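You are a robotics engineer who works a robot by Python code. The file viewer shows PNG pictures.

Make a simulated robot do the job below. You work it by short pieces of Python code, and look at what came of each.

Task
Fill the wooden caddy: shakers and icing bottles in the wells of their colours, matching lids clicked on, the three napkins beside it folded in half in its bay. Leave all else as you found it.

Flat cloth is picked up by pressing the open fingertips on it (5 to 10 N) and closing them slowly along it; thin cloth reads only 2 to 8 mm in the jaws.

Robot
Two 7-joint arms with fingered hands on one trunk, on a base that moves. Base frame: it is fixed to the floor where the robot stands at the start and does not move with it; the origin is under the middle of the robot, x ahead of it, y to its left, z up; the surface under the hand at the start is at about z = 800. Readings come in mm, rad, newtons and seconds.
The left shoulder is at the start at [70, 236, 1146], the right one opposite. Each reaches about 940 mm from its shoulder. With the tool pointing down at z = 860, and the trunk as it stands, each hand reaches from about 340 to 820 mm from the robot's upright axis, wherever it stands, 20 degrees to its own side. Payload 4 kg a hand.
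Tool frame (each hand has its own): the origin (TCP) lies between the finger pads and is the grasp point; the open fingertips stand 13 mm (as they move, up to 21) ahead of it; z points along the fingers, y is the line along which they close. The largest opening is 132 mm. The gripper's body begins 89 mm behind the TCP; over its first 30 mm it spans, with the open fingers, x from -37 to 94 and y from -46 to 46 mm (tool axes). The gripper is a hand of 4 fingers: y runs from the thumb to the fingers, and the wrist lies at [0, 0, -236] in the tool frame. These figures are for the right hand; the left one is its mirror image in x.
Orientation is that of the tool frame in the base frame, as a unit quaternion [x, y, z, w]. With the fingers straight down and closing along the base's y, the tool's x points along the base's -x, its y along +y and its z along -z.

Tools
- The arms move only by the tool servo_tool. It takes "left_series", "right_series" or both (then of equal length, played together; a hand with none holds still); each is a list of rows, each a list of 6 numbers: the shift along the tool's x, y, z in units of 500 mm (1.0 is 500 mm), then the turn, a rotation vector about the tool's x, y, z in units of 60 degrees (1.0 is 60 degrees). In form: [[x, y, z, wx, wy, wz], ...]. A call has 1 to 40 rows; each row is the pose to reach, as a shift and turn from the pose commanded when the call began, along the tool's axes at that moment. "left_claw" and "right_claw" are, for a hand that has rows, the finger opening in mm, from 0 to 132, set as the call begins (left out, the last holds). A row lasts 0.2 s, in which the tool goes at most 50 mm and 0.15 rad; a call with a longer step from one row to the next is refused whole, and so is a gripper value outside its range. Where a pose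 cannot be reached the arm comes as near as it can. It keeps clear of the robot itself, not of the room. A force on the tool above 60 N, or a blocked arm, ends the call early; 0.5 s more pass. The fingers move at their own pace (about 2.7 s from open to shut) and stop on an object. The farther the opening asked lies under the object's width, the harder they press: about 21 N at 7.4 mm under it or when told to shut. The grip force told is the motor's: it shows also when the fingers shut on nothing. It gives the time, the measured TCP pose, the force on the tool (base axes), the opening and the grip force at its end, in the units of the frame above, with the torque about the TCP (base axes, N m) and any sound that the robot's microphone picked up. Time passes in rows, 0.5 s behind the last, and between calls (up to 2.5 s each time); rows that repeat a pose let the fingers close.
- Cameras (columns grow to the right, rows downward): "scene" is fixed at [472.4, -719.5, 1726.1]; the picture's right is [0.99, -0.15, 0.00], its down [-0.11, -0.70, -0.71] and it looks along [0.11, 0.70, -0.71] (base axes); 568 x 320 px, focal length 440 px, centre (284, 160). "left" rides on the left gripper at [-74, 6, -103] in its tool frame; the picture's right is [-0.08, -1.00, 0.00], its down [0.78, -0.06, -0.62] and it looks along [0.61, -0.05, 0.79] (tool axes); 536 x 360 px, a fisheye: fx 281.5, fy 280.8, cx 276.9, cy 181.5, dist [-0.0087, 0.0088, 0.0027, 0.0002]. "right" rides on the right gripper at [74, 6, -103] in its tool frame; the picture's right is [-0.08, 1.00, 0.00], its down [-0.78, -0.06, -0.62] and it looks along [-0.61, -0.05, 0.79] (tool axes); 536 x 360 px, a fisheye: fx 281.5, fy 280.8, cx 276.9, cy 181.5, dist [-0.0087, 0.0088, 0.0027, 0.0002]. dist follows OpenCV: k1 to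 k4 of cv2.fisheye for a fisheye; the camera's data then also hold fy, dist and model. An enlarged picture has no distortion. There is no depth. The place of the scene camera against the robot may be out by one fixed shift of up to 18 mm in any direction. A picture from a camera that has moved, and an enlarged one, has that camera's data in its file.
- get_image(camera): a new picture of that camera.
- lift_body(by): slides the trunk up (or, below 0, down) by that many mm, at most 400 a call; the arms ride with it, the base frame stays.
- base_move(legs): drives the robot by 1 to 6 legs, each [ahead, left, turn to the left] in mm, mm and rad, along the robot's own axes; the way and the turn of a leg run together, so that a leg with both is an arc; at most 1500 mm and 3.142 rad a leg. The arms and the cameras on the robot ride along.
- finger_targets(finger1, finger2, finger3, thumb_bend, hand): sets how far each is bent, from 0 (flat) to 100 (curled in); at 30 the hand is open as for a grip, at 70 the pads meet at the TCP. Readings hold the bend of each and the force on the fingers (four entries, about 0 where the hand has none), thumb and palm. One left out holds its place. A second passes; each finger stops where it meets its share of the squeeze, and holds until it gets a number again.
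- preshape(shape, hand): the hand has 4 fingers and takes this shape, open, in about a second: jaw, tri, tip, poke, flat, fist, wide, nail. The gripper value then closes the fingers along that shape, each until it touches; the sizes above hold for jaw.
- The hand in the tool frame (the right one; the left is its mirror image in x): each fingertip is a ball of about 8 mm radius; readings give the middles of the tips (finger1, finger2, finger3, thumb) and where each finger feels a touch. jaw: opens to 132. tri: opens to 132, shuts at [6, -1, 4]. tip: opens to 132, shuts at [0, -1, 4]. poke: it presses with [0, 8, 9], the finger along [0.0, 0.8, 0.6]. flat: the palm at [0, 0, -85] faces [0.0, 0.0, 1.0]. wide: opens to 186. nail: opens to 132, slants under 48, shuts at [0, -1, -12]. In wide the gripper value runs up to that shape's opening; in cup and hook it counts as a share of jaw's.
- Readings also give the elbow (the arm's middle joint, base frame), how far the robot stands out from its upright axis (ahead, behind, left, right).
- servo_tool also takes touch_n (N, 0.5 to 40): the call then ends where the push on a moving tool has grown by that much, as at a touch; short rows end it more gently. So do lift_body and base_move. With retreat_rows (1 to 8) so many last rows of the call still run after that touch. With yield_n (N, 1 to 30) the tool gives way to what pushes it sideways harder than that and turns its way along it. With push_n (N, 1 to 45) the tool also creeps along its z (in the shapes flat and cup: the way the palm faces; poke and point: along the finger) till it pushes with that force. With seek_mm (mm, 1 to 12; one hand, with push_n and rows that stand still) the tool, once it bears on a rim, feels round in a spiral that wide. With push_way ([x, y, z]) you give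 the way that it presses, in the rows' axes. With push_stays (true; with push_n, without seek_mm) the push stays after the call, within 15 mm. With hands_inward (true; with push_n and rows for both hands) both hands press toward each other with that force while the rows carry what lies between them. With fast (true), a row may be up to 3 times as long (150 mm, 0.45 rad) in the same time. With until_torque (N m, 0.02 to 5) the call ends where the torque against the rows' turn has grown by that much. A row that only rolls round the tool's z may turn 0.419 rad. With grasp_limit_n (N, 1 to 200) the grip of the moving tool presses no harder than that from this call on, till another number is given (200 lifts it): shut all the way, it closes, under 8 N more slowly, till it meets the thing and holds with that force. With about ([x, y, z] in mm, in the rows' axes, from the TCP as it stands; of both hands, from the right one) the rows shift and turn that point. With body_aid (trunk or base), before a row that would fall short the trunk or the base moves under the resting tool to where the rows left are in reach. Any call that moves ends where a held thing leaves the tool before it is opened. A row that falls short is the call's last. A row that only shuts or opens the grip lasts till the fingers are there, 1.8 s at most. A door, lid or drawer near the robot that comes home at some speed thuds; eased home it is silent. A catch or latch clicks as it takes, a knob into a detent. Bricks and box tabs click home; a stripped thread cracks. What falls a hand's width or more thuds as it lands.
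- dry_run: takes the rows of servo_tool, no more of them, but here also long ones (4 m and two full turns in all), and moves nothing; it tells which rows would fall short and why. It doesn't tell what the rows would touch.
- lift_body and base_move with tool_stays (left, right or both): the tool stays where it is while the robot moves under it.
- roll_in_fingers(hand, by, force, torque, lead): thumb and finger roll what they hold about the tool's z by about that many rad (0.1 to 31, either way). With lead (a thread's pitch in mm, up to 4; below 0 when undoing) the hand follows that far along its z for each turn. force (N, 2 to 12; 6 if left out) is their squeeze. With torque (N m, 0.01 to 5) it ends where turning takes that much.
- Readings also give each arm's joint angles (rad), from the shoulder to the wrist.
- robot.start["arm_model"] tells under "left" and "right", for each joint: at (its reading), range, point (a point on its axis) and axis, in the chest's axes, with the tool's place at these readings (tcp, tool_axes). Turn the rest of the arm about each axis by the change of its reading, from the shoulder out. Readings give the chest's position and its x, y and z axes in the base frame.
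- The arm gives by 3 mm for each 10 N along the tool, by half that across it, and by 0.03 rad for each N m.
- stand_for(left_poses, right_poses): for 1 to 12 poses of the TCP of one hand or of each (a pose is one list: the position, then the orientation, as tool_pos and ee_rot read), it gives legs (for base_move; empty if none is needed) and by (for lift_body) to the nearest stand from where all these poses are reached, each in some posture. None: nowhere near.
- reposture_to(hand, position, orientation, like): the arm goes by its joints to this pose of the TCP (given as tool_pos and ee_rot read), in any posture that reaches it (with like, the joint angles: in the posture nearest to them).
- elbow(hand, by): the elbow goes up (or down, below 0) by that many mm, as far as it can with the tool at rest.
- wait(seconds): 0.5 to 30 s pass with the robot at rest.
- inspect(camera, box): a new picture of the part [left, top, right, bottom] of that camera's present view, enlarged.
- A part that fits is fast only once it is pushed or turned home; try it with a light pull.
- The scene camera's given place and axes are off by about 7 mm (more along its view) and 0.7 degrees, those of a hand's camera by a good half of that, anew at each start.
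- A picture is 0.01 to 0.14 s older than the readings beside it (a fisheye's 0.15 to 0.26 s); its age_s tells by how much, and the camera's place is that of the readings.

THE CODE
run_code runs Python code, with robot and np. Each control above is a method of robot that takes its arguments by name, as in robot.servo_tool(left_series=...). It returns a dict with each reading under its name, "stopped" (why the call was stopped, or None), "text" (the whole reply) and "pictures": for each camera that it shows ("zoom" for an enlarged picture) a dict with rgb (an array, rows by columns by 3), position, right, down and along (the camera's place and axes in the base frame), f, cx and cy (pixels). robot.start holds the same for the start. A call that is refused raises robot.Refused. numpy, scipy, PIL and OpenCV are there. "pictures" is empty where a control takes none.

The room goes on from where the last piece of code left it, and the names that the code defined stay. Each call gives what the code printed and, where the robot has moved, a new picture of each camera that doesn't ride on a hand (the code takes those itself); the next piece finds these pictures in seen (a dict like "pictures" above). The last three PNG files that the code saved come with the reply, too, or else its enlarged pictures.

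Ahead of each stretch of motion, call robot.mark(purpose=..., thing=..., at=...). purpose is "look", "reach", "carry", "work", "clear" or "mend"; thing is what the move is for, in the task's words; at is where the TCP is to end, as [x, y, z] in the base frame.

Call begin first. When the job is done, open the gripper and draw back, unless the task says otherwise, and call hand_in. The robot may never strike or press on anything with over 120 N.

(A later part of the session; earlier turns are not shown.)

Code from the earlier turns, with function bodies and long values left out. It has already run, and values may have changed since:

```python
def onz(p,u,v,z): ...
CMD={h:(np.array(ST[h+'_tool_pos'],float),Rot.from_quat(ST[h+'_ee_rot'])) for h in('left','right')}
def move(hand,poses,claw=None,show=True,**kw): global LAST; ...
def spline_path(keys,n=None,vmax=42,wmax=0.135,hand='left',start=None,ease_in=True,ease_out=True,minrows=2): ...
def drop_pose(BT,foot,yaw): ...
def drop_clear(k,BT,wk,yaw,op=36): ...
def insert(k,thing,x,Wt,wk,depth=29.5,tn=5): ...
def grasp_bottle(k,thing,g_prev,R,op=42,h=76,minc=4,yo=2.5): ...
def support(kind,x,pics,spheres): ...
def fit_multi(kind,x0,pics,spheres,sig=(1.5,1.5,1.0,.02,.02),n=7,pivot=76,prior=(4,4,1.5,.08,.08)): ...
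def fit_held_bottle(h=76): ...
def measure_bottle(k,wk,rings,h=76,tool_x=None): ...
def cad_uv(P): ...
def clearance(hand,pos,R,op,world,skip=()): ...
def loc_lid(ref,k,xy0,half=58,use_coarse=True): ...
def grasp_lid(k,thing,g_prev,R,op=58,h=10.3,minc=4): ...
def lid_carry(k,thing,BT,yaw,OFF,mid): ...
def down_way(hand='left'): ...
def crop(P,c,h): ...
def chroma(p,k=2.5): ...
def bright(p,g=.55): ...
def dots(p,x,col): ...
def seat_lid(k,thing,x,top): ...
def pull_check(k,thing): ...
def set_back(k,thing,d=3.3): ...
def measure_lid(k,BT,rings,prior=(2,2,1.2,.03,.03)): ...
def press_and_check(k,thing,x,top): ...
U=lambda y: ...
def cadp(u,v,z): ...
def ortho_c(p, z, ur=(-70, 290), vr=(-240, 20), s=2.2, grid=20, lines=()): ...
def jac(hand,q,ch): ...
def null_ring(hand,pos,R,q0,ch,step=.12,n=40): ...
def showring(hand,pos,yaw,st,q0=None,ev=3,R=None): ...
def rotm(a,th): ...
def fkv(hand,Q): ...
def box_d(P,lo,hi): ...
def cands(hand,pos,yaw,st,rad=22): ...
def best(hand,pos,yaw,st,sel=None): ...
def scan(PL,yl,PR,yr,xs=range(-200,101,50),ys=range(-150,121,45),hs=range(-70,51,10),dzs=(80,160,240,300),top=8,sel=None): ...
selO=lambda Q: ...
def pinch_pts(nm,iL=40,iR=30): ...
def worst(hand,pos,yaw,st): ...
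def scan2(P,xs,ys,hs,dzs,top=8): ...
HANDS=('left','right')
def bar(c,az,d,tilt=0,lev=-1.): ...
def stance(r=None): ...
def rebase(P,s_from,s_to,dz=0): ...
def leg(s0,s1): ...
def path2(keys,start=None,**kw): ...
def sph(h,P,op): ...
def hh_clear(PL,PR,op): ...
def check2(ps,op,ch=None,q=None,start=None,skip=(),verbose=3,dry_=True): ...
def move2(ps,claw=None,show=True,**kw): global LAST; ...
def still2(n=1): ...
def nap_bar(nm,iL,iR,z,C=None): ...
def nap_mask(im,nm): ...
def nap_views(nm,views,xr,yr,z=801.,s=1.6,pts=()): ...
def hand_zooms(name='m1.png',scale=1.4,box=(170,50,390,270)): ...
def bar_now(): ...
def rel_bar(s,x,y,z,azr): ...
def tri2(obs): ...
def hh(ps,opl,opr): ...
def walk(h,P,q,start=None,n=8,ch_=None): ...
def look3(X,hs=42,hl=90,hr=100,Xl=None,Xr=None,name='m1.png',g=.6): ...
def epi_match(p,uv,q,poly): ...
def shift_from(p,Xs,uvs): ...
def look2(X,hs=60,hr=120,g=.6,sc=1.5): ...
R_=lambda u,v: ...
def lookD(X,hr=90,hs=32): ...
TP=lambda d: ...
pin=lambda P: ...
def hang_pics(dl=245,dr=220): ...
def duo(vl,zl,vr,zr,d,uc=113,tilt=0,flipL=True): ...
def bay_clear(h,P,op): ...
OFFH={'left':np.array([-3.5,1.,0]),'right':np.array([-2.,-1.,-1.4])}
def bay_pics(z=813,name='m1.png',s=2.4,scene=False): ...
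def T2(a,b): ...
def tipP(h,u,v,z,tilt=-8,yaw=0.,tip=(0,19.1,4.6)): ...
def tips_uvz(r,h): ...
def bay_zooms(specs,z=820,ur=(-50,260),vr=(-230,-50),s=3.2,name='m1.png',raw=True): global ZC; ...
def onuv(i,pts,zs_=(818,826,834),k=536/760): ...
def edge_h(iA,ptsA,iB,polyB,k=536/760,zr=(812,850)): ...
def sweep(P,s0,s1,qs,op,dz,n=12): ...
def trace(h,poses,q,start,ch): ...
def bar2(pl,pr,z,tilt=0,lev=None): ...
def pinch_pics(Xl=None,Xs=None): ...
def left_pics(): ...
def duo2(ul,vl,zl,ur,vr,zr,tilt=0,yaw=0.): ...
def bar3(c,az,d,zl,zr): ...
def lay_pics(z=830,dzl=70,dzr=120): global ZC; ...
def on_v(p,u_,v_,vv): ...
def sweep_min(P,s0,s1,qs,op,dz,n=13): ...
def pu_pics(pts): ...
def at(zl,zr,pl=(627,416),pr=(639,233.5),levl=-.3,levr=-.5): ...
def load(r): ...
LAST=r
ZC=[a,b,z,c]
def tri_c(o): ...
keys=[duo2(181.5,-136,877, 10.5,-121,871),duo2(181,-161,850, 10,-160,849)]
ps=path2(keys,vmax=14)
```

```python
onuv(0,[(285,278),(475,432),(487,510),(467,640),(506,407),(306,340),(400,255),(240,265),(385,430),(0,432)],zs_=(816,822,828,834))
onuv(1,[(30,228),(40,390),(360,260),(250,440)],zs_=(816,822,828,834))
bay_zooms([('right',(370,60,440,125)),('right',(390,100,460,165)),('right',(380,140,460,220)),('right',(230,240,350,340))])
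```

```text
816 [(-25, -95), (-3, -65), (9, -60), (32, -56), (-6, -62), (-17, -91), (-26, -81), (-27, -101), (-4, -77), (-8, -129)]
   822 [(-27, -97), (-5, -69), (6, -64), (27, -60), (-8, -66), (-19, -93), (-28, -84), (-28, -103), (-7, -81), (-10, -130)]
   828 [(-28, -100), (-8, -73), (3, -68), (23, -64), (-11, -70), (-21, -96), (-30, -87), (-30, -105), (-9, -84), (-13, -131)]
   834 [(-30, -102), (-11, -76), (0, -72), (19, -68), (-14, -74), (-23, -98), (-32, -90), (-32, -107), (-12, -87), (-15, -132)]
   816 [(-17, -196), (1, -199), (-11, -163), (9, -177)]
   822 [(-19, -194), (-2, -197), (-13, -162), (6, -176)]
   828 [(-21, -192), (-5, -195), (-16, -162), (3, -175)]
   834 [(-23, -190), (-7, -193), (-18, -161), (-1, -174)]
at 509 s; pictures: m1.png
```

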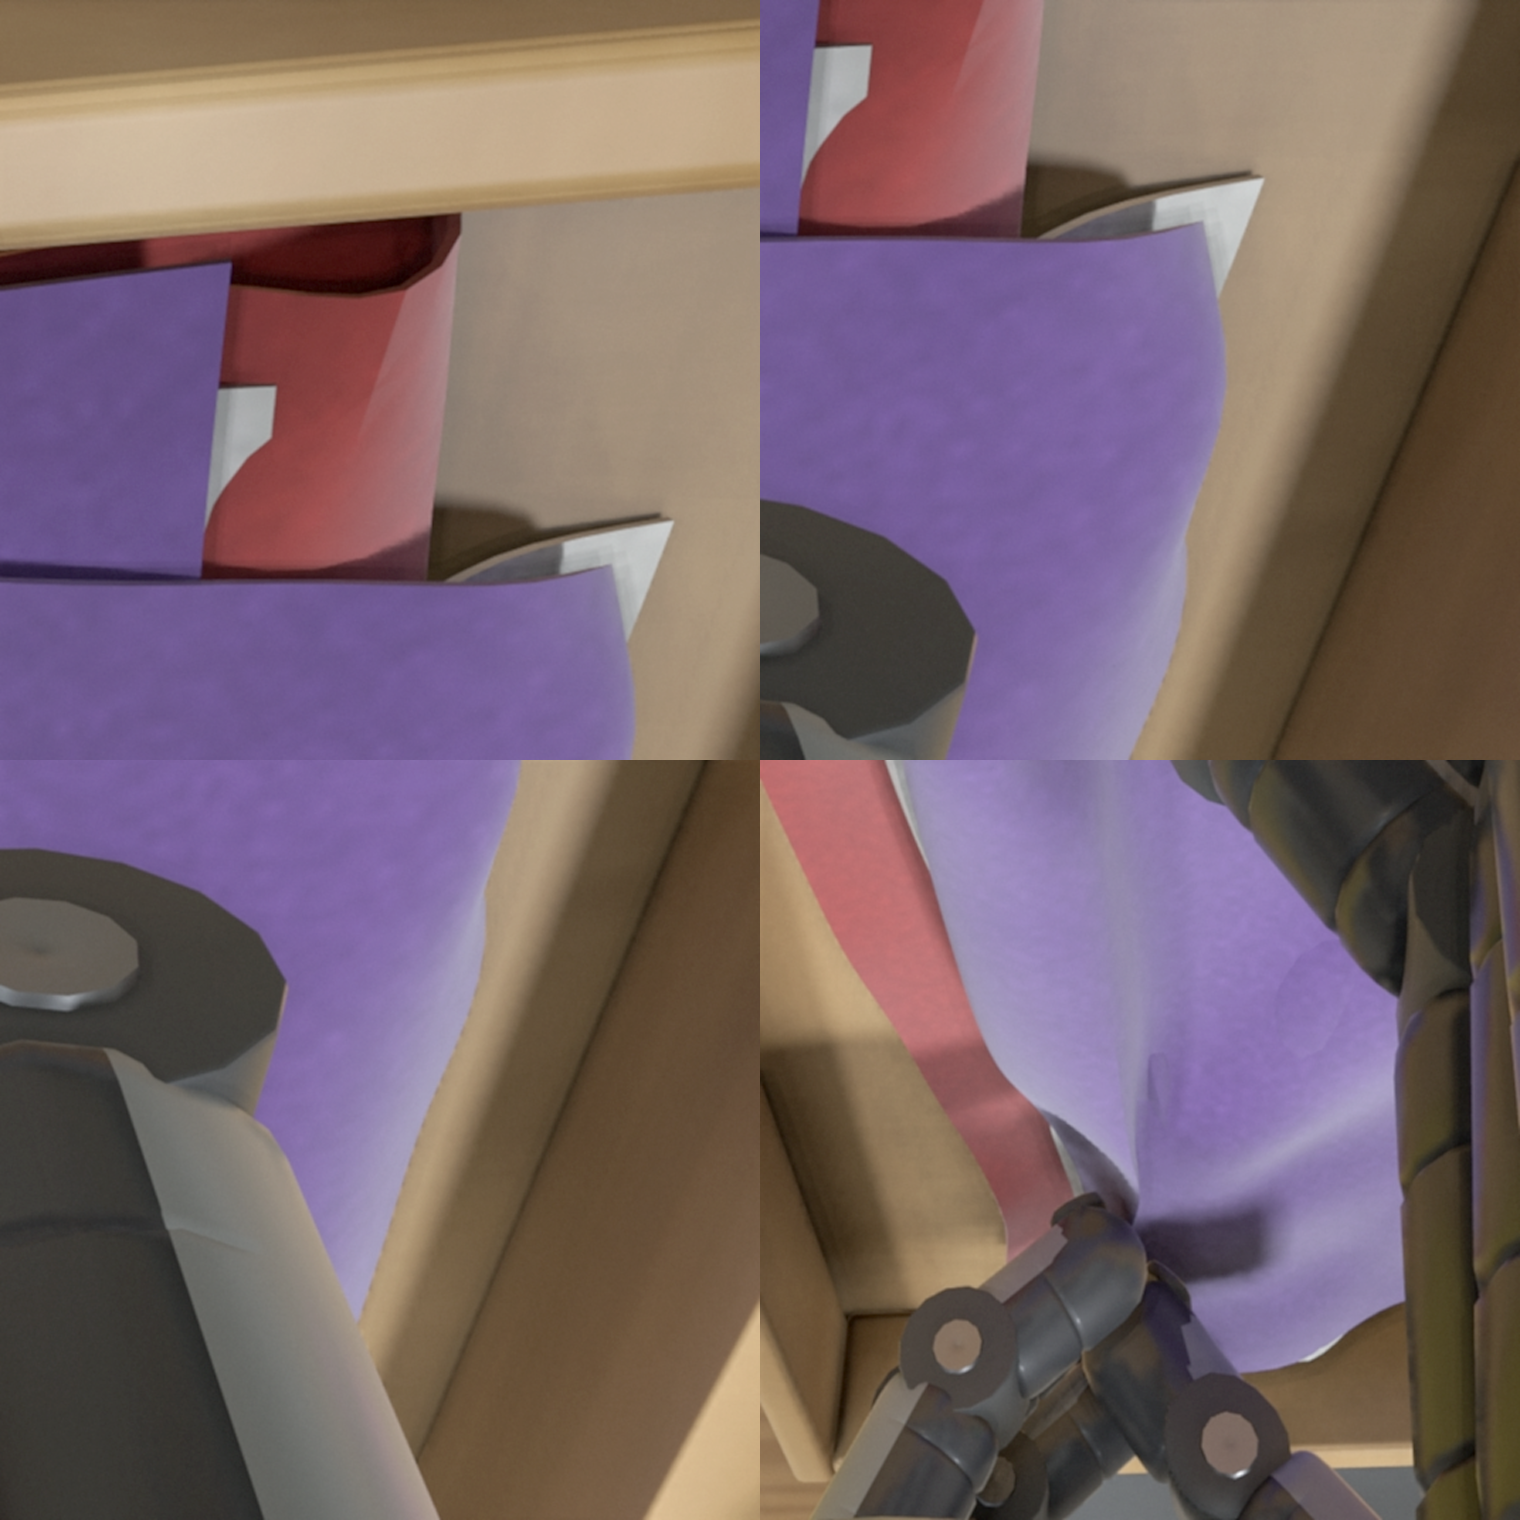

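```python
print({k:v for k,v in LAST.items() if k.startswith('right') and k!='right_joint angles'})
for tilt in (-10,-14,-20):
    for v in (-146,-170):
        P=tipP('right',27,v,832,tilt=tilt,tip=(0,15.1,4.6))
        S_=sph('right',P,14);S_[:,:3]-=OFFH['right'];u_,v_=cad_uv(S_[:,:3]);low=S_[:,2]-S_[:,3];o=np.argsort(low)[:12]
        print(tilt,v,bay_clear('right',P,14),[(int(u_[i]),int(v_[i]),round(float(low[i]),1)) for i in o if abs(u_[i]-27)<5])
```

```text
{'right_tool_pos': [315.4, -369.6, 847.1], 'right_ee_rot': [-0.031, 1.0, 0.0, -0.001], 'right_ft_force': [-0.4, 0.6, 0.2], 'right_moment': [-0.12, -0.02, 0.04], 'right_opening': 3.0, 'right_grip_force': 10.4, 'right_shape': 'jaw', 'right_bend': [73.0, 69.0, 73.0, 69.0], 'right_finger forces': [0.1, 0.0, 0.0, 0.1, 0.0, 0.0], 'right_fingertips': [[23.5, 3.4, 2.7], [0.1, 9.0, 6.3], [-22.8, 1.0, 3.1], [0.5, -8.2, 1.6]], 'right_elbow': [144.2, -523.1, 1325.1], "right joints allow a turn about the tool's z of": [2.443, -3.84]}
-10 -146 11.4 [(26, -146, 823.4), (26, -140, 827.3), (26, -176, 828.8), (27, -135, 831.2), (26, -177, 833.5)]
-10 -170 6.3 [(26, -170, 823.4), (27, -164, 827.3), (27, -200, 828.8), (27, -159, 831.2), (27, -201, 833.5)]
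-14 -146 11.4 [(26, -146, 823.4), (26, -140, 826.9), (26, -135, 830.5), (26, -176, 830.9), (26, -129, 834.0)]
-14 -170 7.9 [(26, -170, 823.4), (26, -164, 826.9), (26, -159, 830.5), (27, -200, 830.9), (27, -153, 834.0)]
-20 -146 11.5 [(26, -146, 823.5), (26, -140, 826.4), (26, -134, 829.3), (26, -128, 832.2)]
-20 -170 9.8 [(27, -170, 823.5), (26, -164, 826.4), (27, -158, 829.3), (26, -152, 832.2)]
at 509 s; pictures: none, as the robot has not moved
```

```python
L=lambda u,v,z,tilt=0:duo2(u,v,z,0,0,0,tilt)['left']
pl=[L(181,-162,850),L(181,-164,851),L(181,-167,854)]
pl+=spline_path([L(184,-173,872),L(200,-170,905),L(228,-160,935)],hand='left',start=pl[-1],vmax=26)
print([bay_clear('left',P,18) for P in pl],[round(hh_clear(P,CMD['right'],18),1) for P in pl])
check2({'left':pl,'right':[CMD['right']]*len(pl)},18,skip=('caddy',),verbose=0,dry_=False)
robot.mark(purpose='clear',thing='purple napkin',at=[round(float(x)) for x in pl[-1][0]])
r=move('left',pl,claw=18)
bay_pics(828)
```

```text
[np.float64(22.7), np.float64(21.9), np.float64(21.7), np.float64(25.1), np.float64(38.2), np.float64(54.1), np.float64(65.5), np.float64(75.1), np.float64(80.1)] [np.float64(11.4), np.float64(11.6), np.float64(11.9), np.float64(14.5), np.float64(20.9), np.float64(34.8), np.float64(52.6), np.float64(67.9), np.float64(75.6)]
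left ik err 0.1 elbow-wall 252 joint margin [1.24 0.59 0.39 1.03 0.41 1.82 0.9 ] clear (np.float64(74.83661408074674), 'gL')
right ik err 0.0 elbow-wall 695 joint margin [1.39 0.61 0.38 0.73 0.5  1.89 2.32] clear (np.float64(73.33964339014815), 'pL')
rows 9 hand-hand 11.4
t=511.4 stop=None
 left pos=[ 532.8 -354.3  934.9] yaw=-176.2 zax=[0.002, -0.002, -1.0] F=[-3.1 -1.1  1.6] M=[ 0.15 -0.53 -0.02] op=17.5 grip=0.1 q=[ 1.73  0.31 -2.13  1.5  -1.06  0.18  2.06]
  left joints allow a turn about the tool's z of: [5.236, -1.047]
  stops so far: 1, the hardest at 60 N
at 511 s; pictures: scene, m1.png
```

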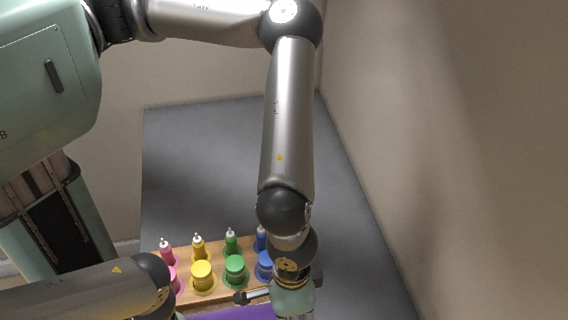

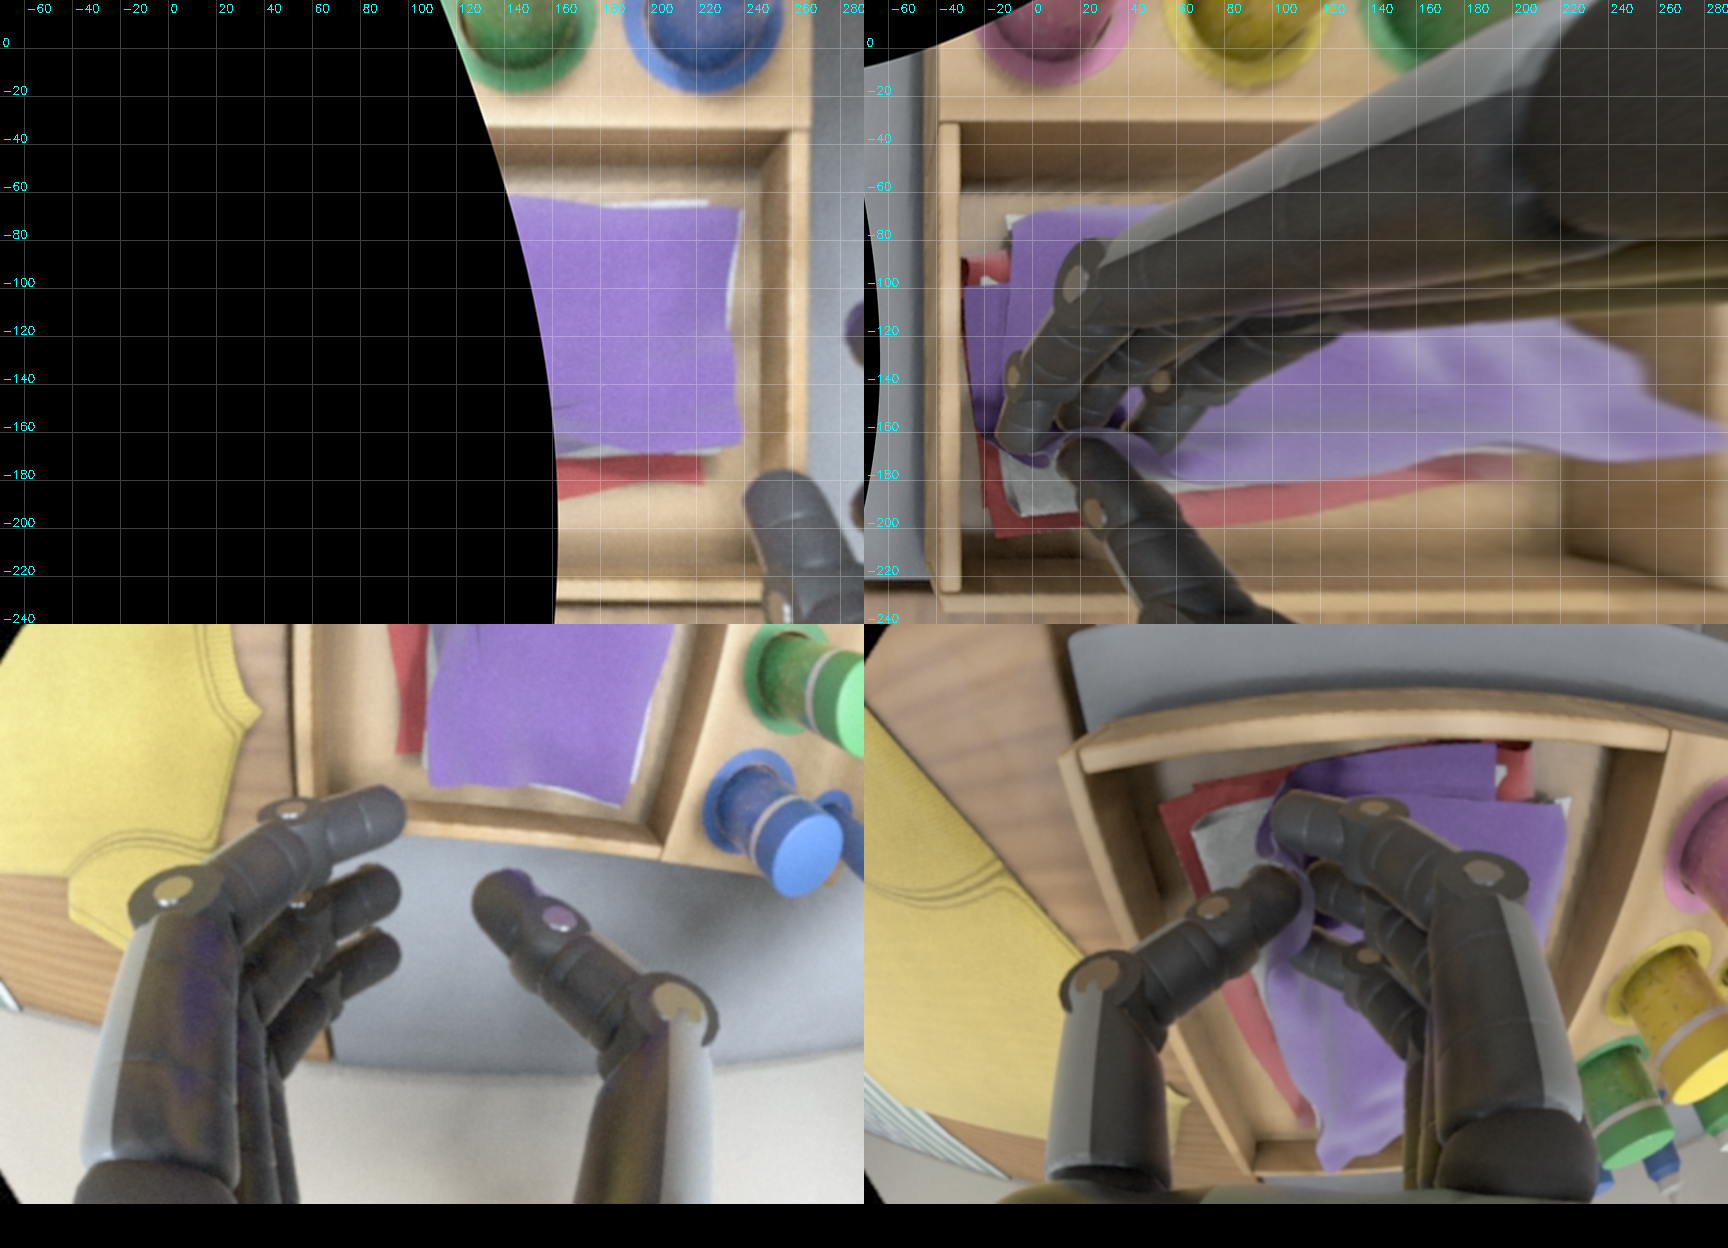

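```python
bay_zooms([('left',(330,40,430,130)),('left',(230,30,340,125)),('left',(240,0,430,130)),('right',(240,250,360,355))])
```

```text
at 511 s; pictures: m1.png
```

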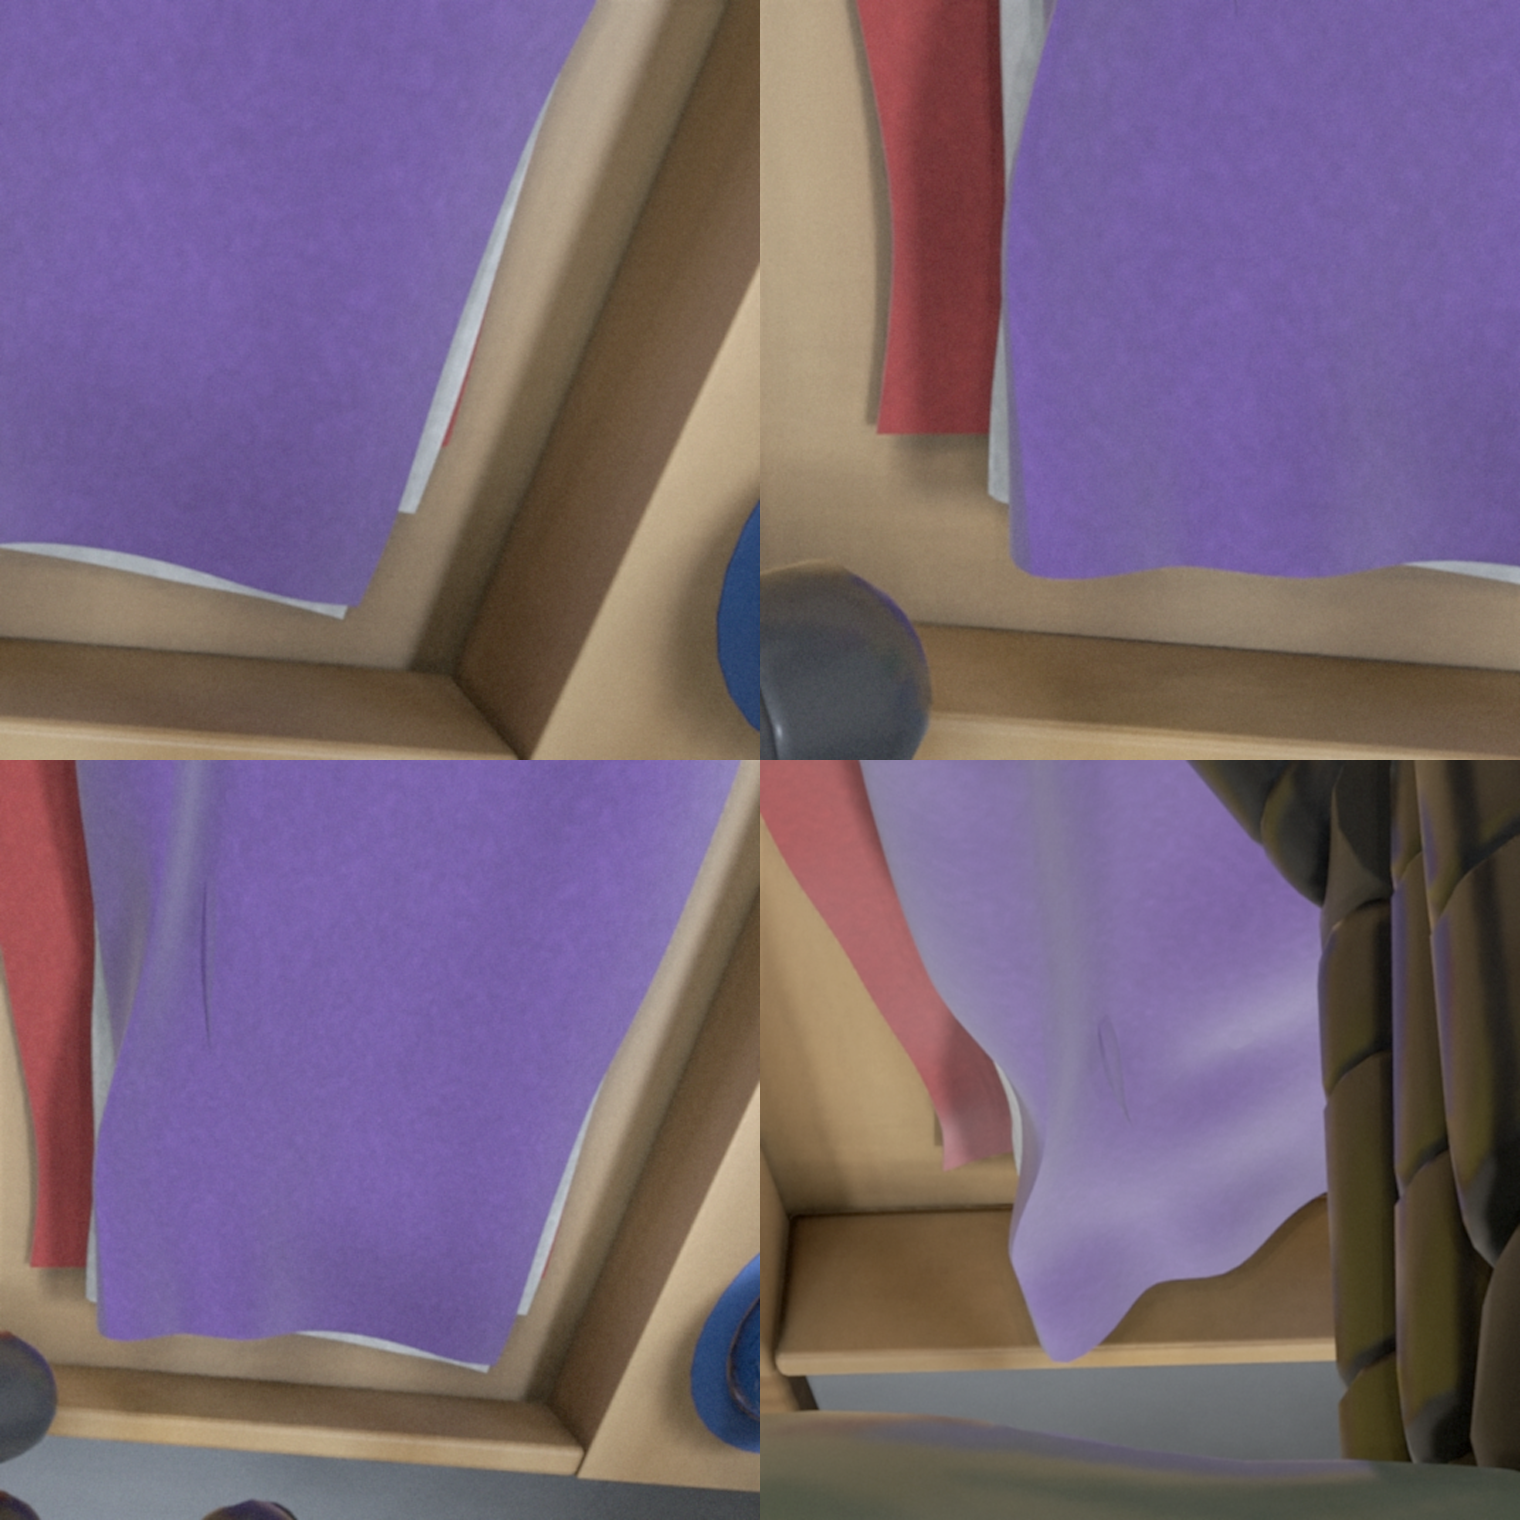

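```python
k=536/760
for zz in (826,836,846,856):
    print(zz,'L',[tuple(np.round(np.ravel(cad_uv(np.ravel(onz(ZC[1],u*k,v*k,zz))))).astype(int).tolist()) for u,v in [(255,568),(300,578),(430,566),(550,577),(660,562)]],
          'R',[tuple(np.round(np.ravel(cad_uv(np.ravel(onz(ZC[3],u*k,v*k,zz))))).astype(int).tolist()) for u,v in [(300,600),(400,522),(470,515),(565,435)]])
onuv(0,[(362,605),(345,618),(414,513),(446,445)])
```

```text
826 L [(239, -165), (240, -160), (237, -144), (237, -129), (234, -116)] R [(298, -165), (260, -143), (258, -129), (225, -113)]
836 L [(235, -165), (236, -160), (233, -145), (233, -131), (231, -118)] R [(270, -164), (235, -144), (233, -131), (202, -116)]
846 L [(231, -165), (232, -160), (229, -146), (230, -132), (227, -120)] R [(242, -163), (210, -145), (208, -133), (180, -119)]
856 L [(227, -165), (228, -160), (226, -147), (226, -134), (223, -123)] R [(214, -162), (185, -145), (183, -135), (157, -122)]
   818 [(242, -61), (244, -63), (228, -58), (219, -57)]
   826 [(239, -65), (241, -67), (226, -62), (217, -61)]
   834 [(236, -69), (238, -70), (223, -66), (214, -65)]
at 511 s; pictures: none, as the robot has not moved
```

```python
TP=lambda u,v,z,tilt=-16,yaw=0.:tipP('right',u,v,z,tilt=tilt,yaw=yaw,tip=(0,16.1,5.0))
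P1=TP(26,-146,842)
pr=[CMD['right']]+spline_path([P1],hand='right',vmax=8,wmax=.07)
print(len(pr),[bay_clear('right',P,16) for P in pr],[round(hh_clear(CMD['left'],P,18),1) for P in pr])
check2({'right':pr+[TP(26,-170,830,yaw=5)],'left':[CMD['left']]*(len(pr)+1)},16,skip=('caddy',),verbose=0,dry_=False)
robot.mark(purpose='work',thing='purple napkin',at=[round(float(x)) for x in TP(26,-168,833)[0]])
r=move('right',pr,claw=16)
print(tips_uvz(r,'right'),r['right_finger forces'])
bay_pics(828)
```

```text
7 [np.float64(12.9), np.float64(14.6), np.float64(18.0), np.float64(21.3), np.float64(22.3), np.float64(22.0), np.float64(21.8)] [np.float64(75.6), np.float64(74.2), np.float64(72.0), np.float64(70.8), np.float64(70.6), np.float64(71.2), np.float64(71.7)]
left ik err 0.1 elbow-wall 252 joint margin [1.25 0.7  0.43 1.03 0.4  1.82 0.96] clear (np.float64(107.49927627412228), 'bL')
right ik err 0.3 elbow-wall 634 joint margin [1.39 0.38 0.3  0.73 0.31 1.7  2.08] clear (np.float64(60.53097733869447), 'pL')
rows 8 hand-hand 70.2
t=513.8 stop=None
 right pos=[ 332.  -367.9  850. ] yaw=3.6 zax=[0.018, -0.273, -0.962] F=[0.  0.1 0.1] M=[-0.03  0.04  0.02] op=17.2 grip=0.1 q=[ 1.57 -0.02 -2.21  1.76 -1.16 -0.29  0.94]
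  right joints allow a turn about the tool's z of: [2.094, -4.014]
  stops so far: 1, the hardest at 60 N
[[   4.2 -144.9  842.8]
 [  26.3 -145.4  842.4]
 [  49.3 -145.6  841.8]
 [  26.6 -177.5  853.3]] [0.0, 0.0, 0.1, 0.0, 0.0, 0.1]
at 514 s; pictures: scene, m1.png
```

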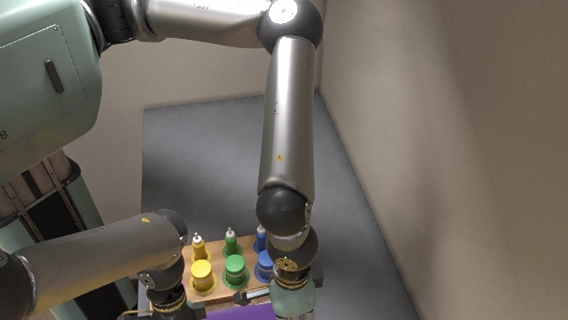

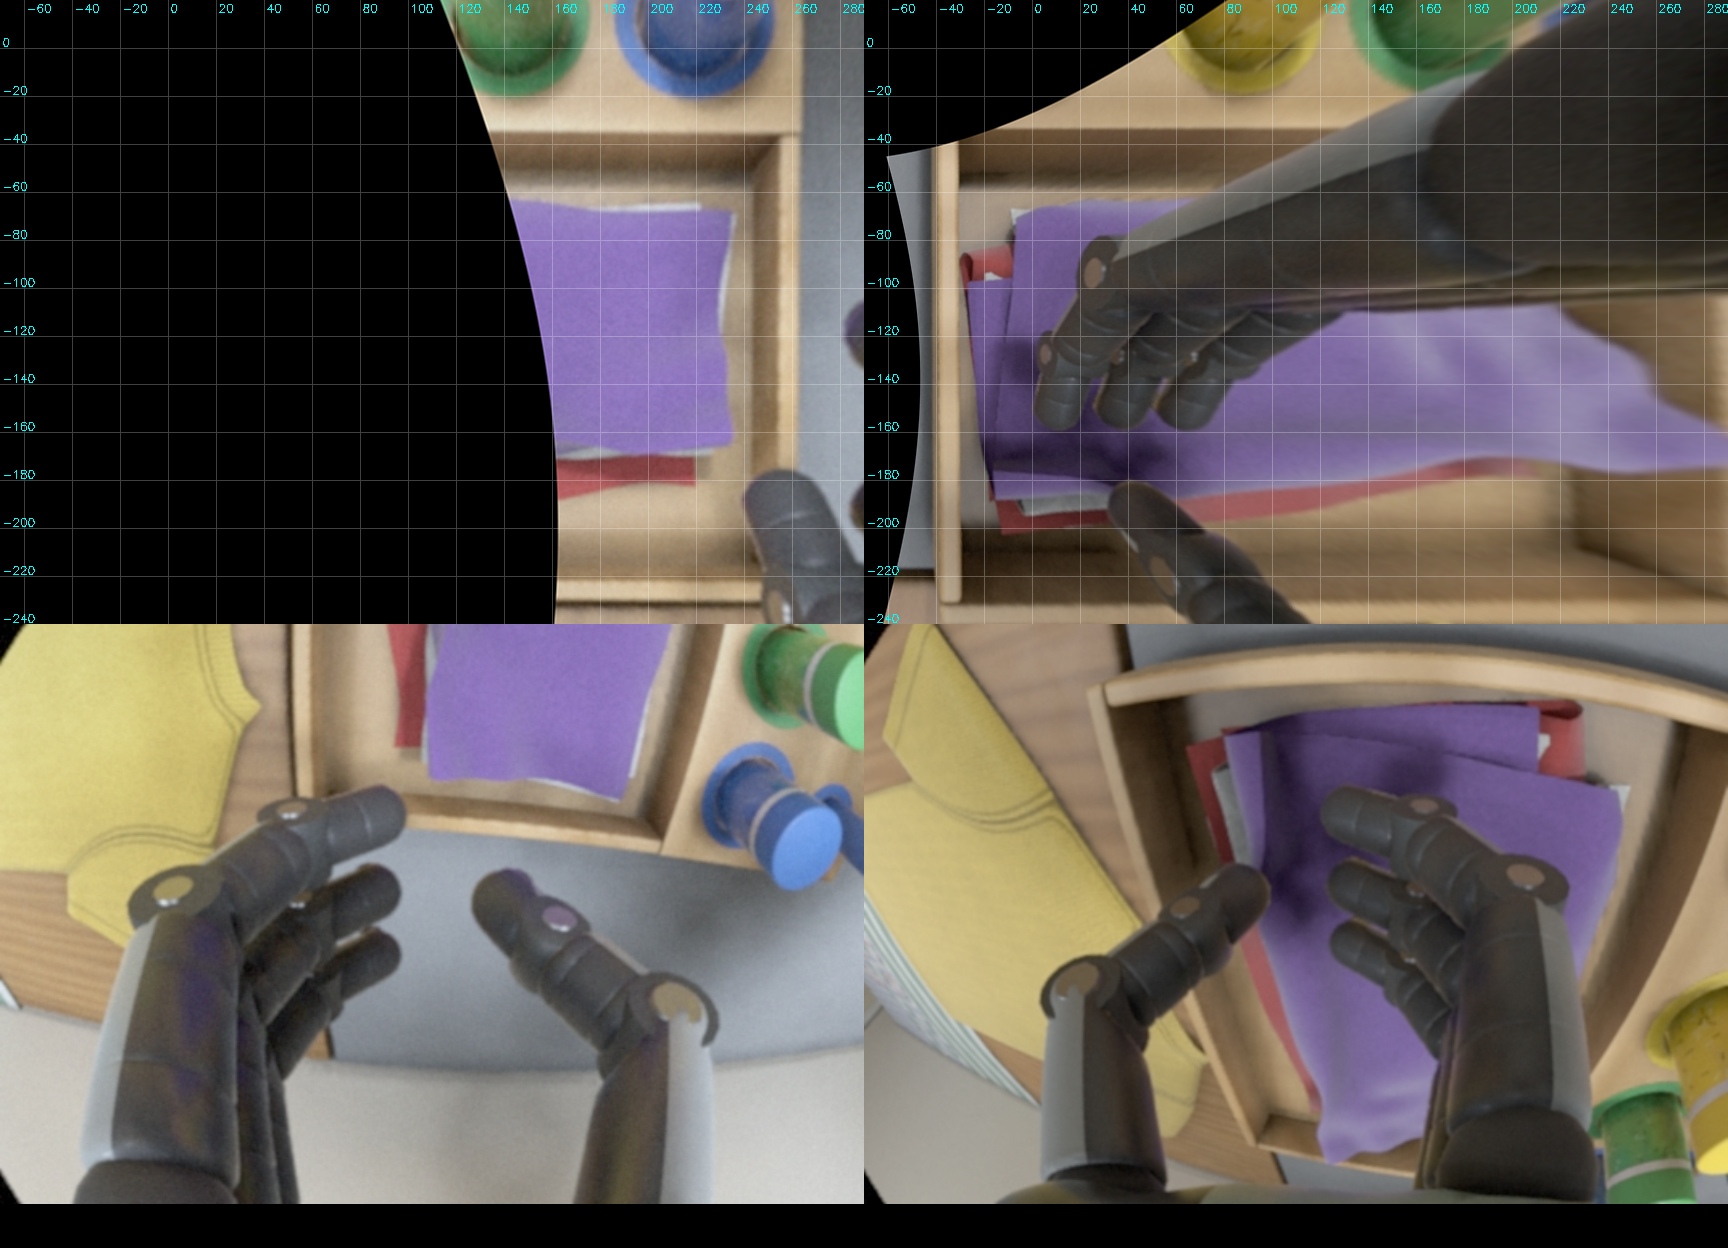

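```python
pr=[TP(26,-148,z) for z in (839,836.5,834.5,832.5,831,829.5,828,826.5,825)]
r=move('right',pr,touch_n=1.0)
print(tips_uvz(r,'right'),r['right_finger forces'],r['text'][-400:])
bay_zooms([('right',(330,30,490,170)),('right',(190,40,350,180))])
```

```text
t=516.5 stop=stopped in row 9 (right hand): the force on the tool changed by as much as was asked; the commanded pose now lies on the row's line, as far along as the tool got
 right pos=[ 332.1 -370.2  833.2] yaw=3.6 zax=[0.016, -0.273, -0.962] F=[0.  0.3 1.4] M=[0.   0.01 0.  ] op=17.2 grip=0.1 q=[ 1.54 -0.03 -2.23  1.72 -1.14 -0.31  0.91]
  right joints allow a turn about the tool's z of: [2.269, -4.014]
  stops so far: 1, the hardest at 60 N
  stopped in row 9 (right hand): the force on the tool changed by as much as was asked; the commanded pose now lies on the row's line, as far along as the tool got
[[   4.1 -147.2  826.1]
 [  26.2 -147.7  825.6]
 [  49.2 -147.9  825. ]
 [  26.6 -179.8  836.5]] [0.1, 0.0, 0.1, 0.0, 0.0, 0.1]  heading: [51.3, -24.4, -0.795]
stands out: [640.0, 290.0, 400.0, 300.0]
chest position: [58.0, -32.5, 1342.5]
chest axes: [[0.7004, -0.7138, -0.004], [0.7138, 0.7004, -0.0006], [0.0032, -0.0025, 1.0]]
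stops so far: 1, the hardest at 60 N
stopped in row 9 (right hand): the force on the tool changed by as much as was asked; the commanded pose now lies on the row's line, as far along as the tool got
at 516 s; pictures: scene, m1.png
```

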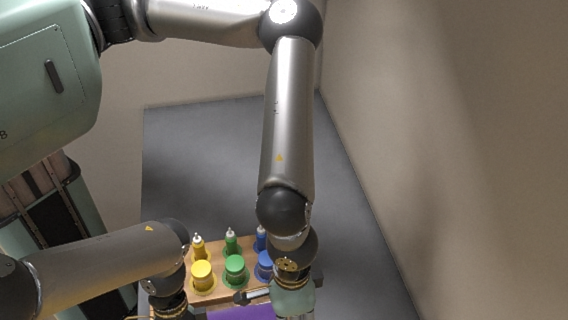

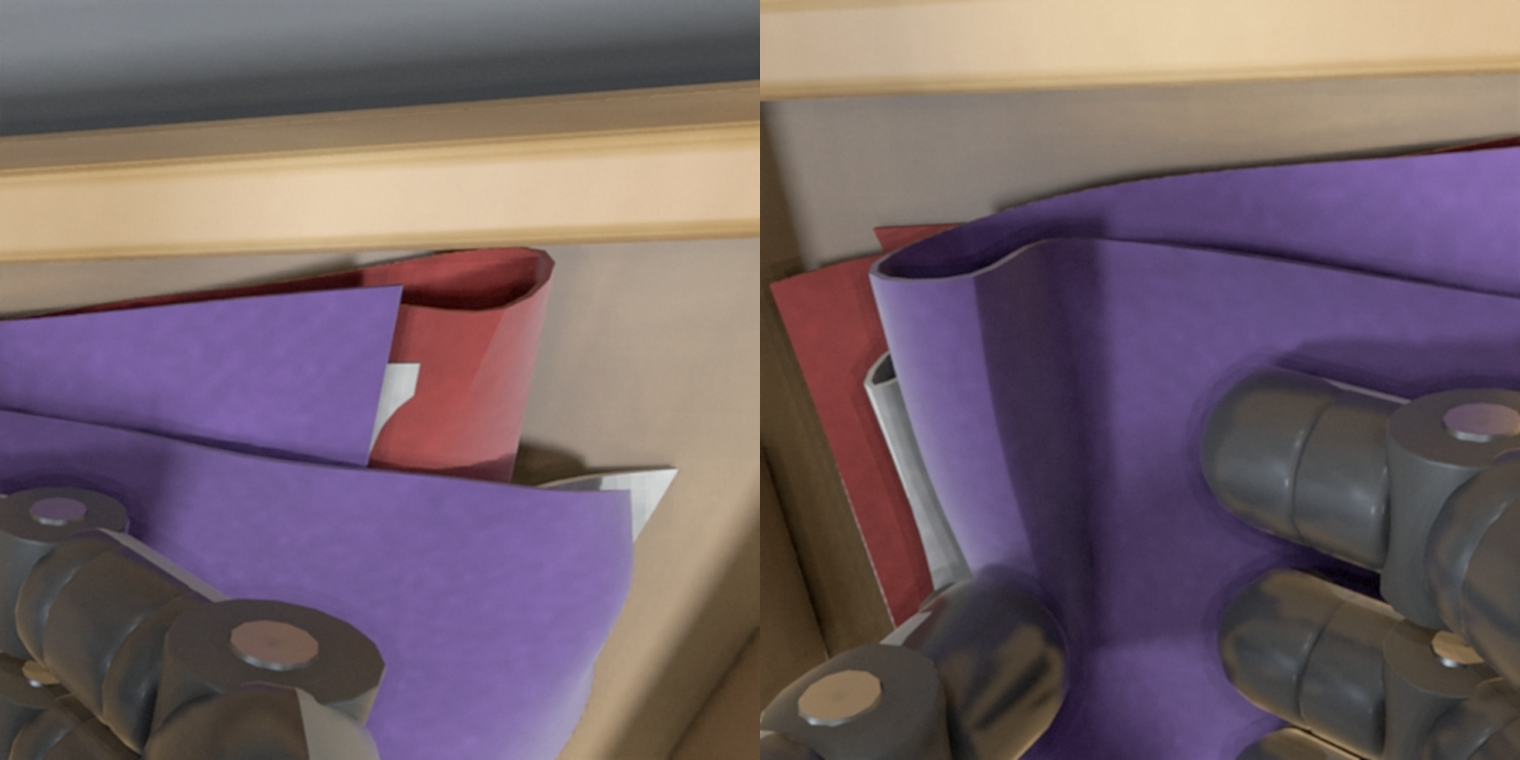

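```python
onuv(0,[(403,287),(630,491),(677,468),(419,364),(553,262)],zs_=(822,))
onuv(1,[(12,284),(117,228),(110,275),(106,382)],zs_=(816,826))
pr=[TP(26,-148-d,827.2,yaw=d*.22) for d in (1.5,4.5,8,10.5)]
r=move('right',pr)
print(tips_uvz(r,'right'),r['right_finger forces'])
bay_zooms([('right',(350,30,510,170)),('right',(190,40,350,180))])
```

```text
822 [(-26, -96), (-5, -67), (-7, -64), (-18, -92), (-28, -83)]
   816 [(-10, -210), (-16, -195), (-11, -197), (2, -201)]
   826 [(-13, -203), (-19, -189), (-14, -191), (-3, -195)]
t=517.6 stop=None
 right pos=[ 332.1 -381.1  834.8] yaw=5.8 zax=[0.032, -0.278, -0.96] F=[0.3 0.2 0.2] M=[-0.01  0.06 -0.02] op=16.8 grip=0.0 q=[ 1.55 -0.   -2.25  1.74 -1.12 -0.32  0.86]
  right joints allow a turn about the tool's z of: [2.269, -4.014]
  stops so far: 1, the hardest at 60 N
[[   3.1 -159.4  826.3]
 [  25.  -158.7  827.1]
 [  48.  -158.   826.6]
 [  26.6 -190.7  838.2]] [0.0, 0.0, 0.0, 0.1, 0.0, 0.0]
at 518 s; pictures: scene, m1.png
```

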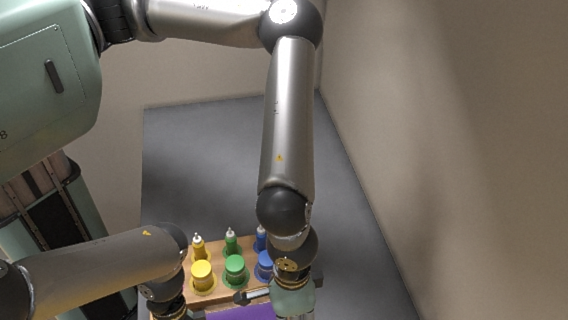

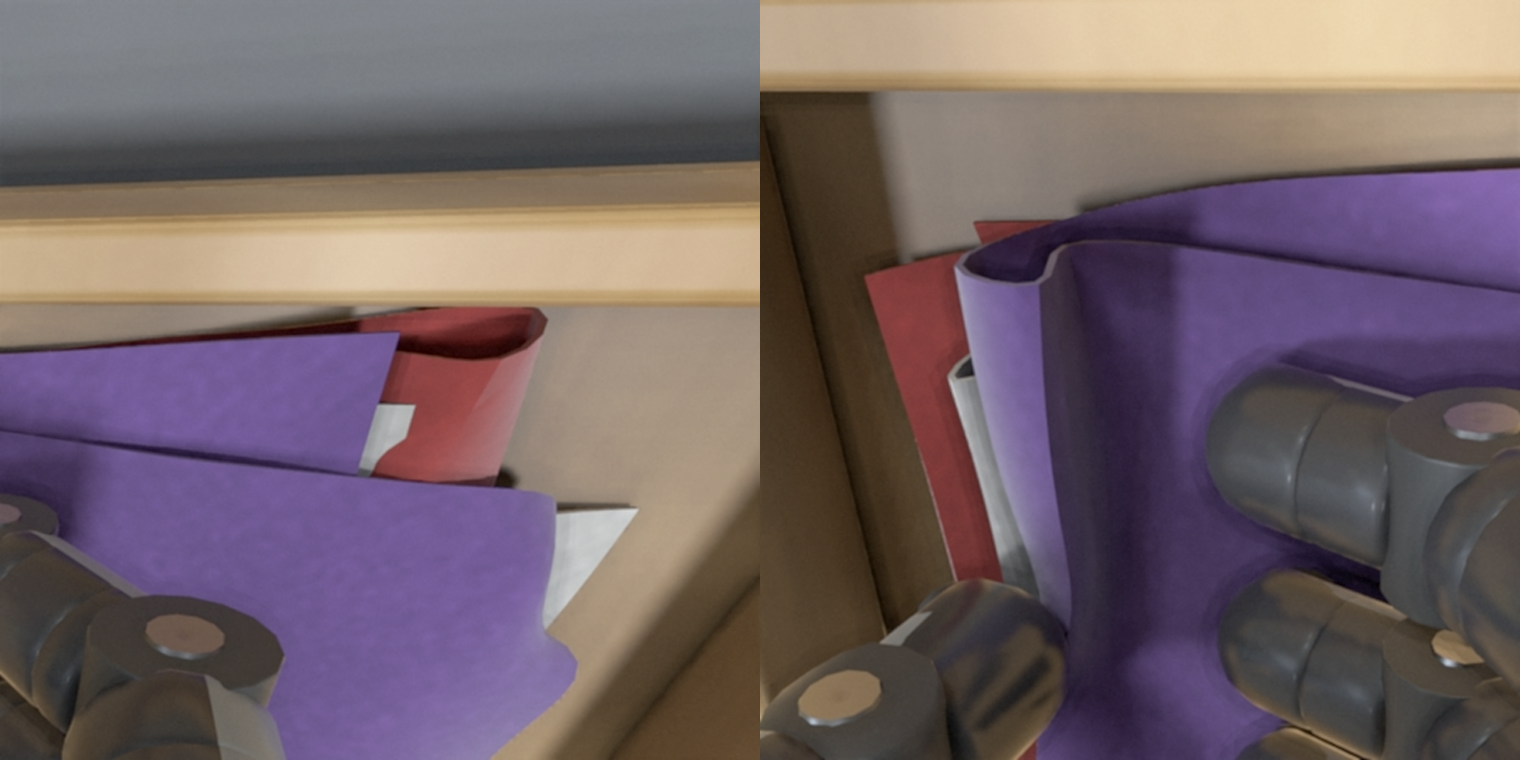

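```python
onuv(0,[(398,333),(553,495),(545,625),(577,665),(500,755),(638,509),(415,405),(546,320)],zs_=(818,822,828))
onuv(1,[(106,275),(215,222),(197,265),(190,378)],zs_=(816,826,832))
bay_zooms([('right',(440,100,510,170)),('right',(420,120,520,240)),('left',(330,0,440,110)),('left',(240,0,430,130))])
```

```text
818 [(-26, -97), (-8, -72), (11, -64), (17, -57), (35, -59), (-6, -63), (-18, -92), (-28, -83)]
   822 [(-27, -98), (-9, -74), (9, -67), (15, -60), (32, -62), (-8, -65), (-19, -93), (-29, -85)]
   828 [(-28, -100), (-11, -78), (6, -70), (11, -64), (28, -66), (-10, -69), (-21, -96), (-30, -87)]
   816 [(-9, -211), (-15, -197), (-11, -200), (2, -203)]
   826 [(-13, -205), (-18, -192), (-14, -194), (-2, -197)]
   832 [(-15, -201), (-20, -189), (-16, -191), (-5, -194)]
at 518 s; pictures: m1.png
```

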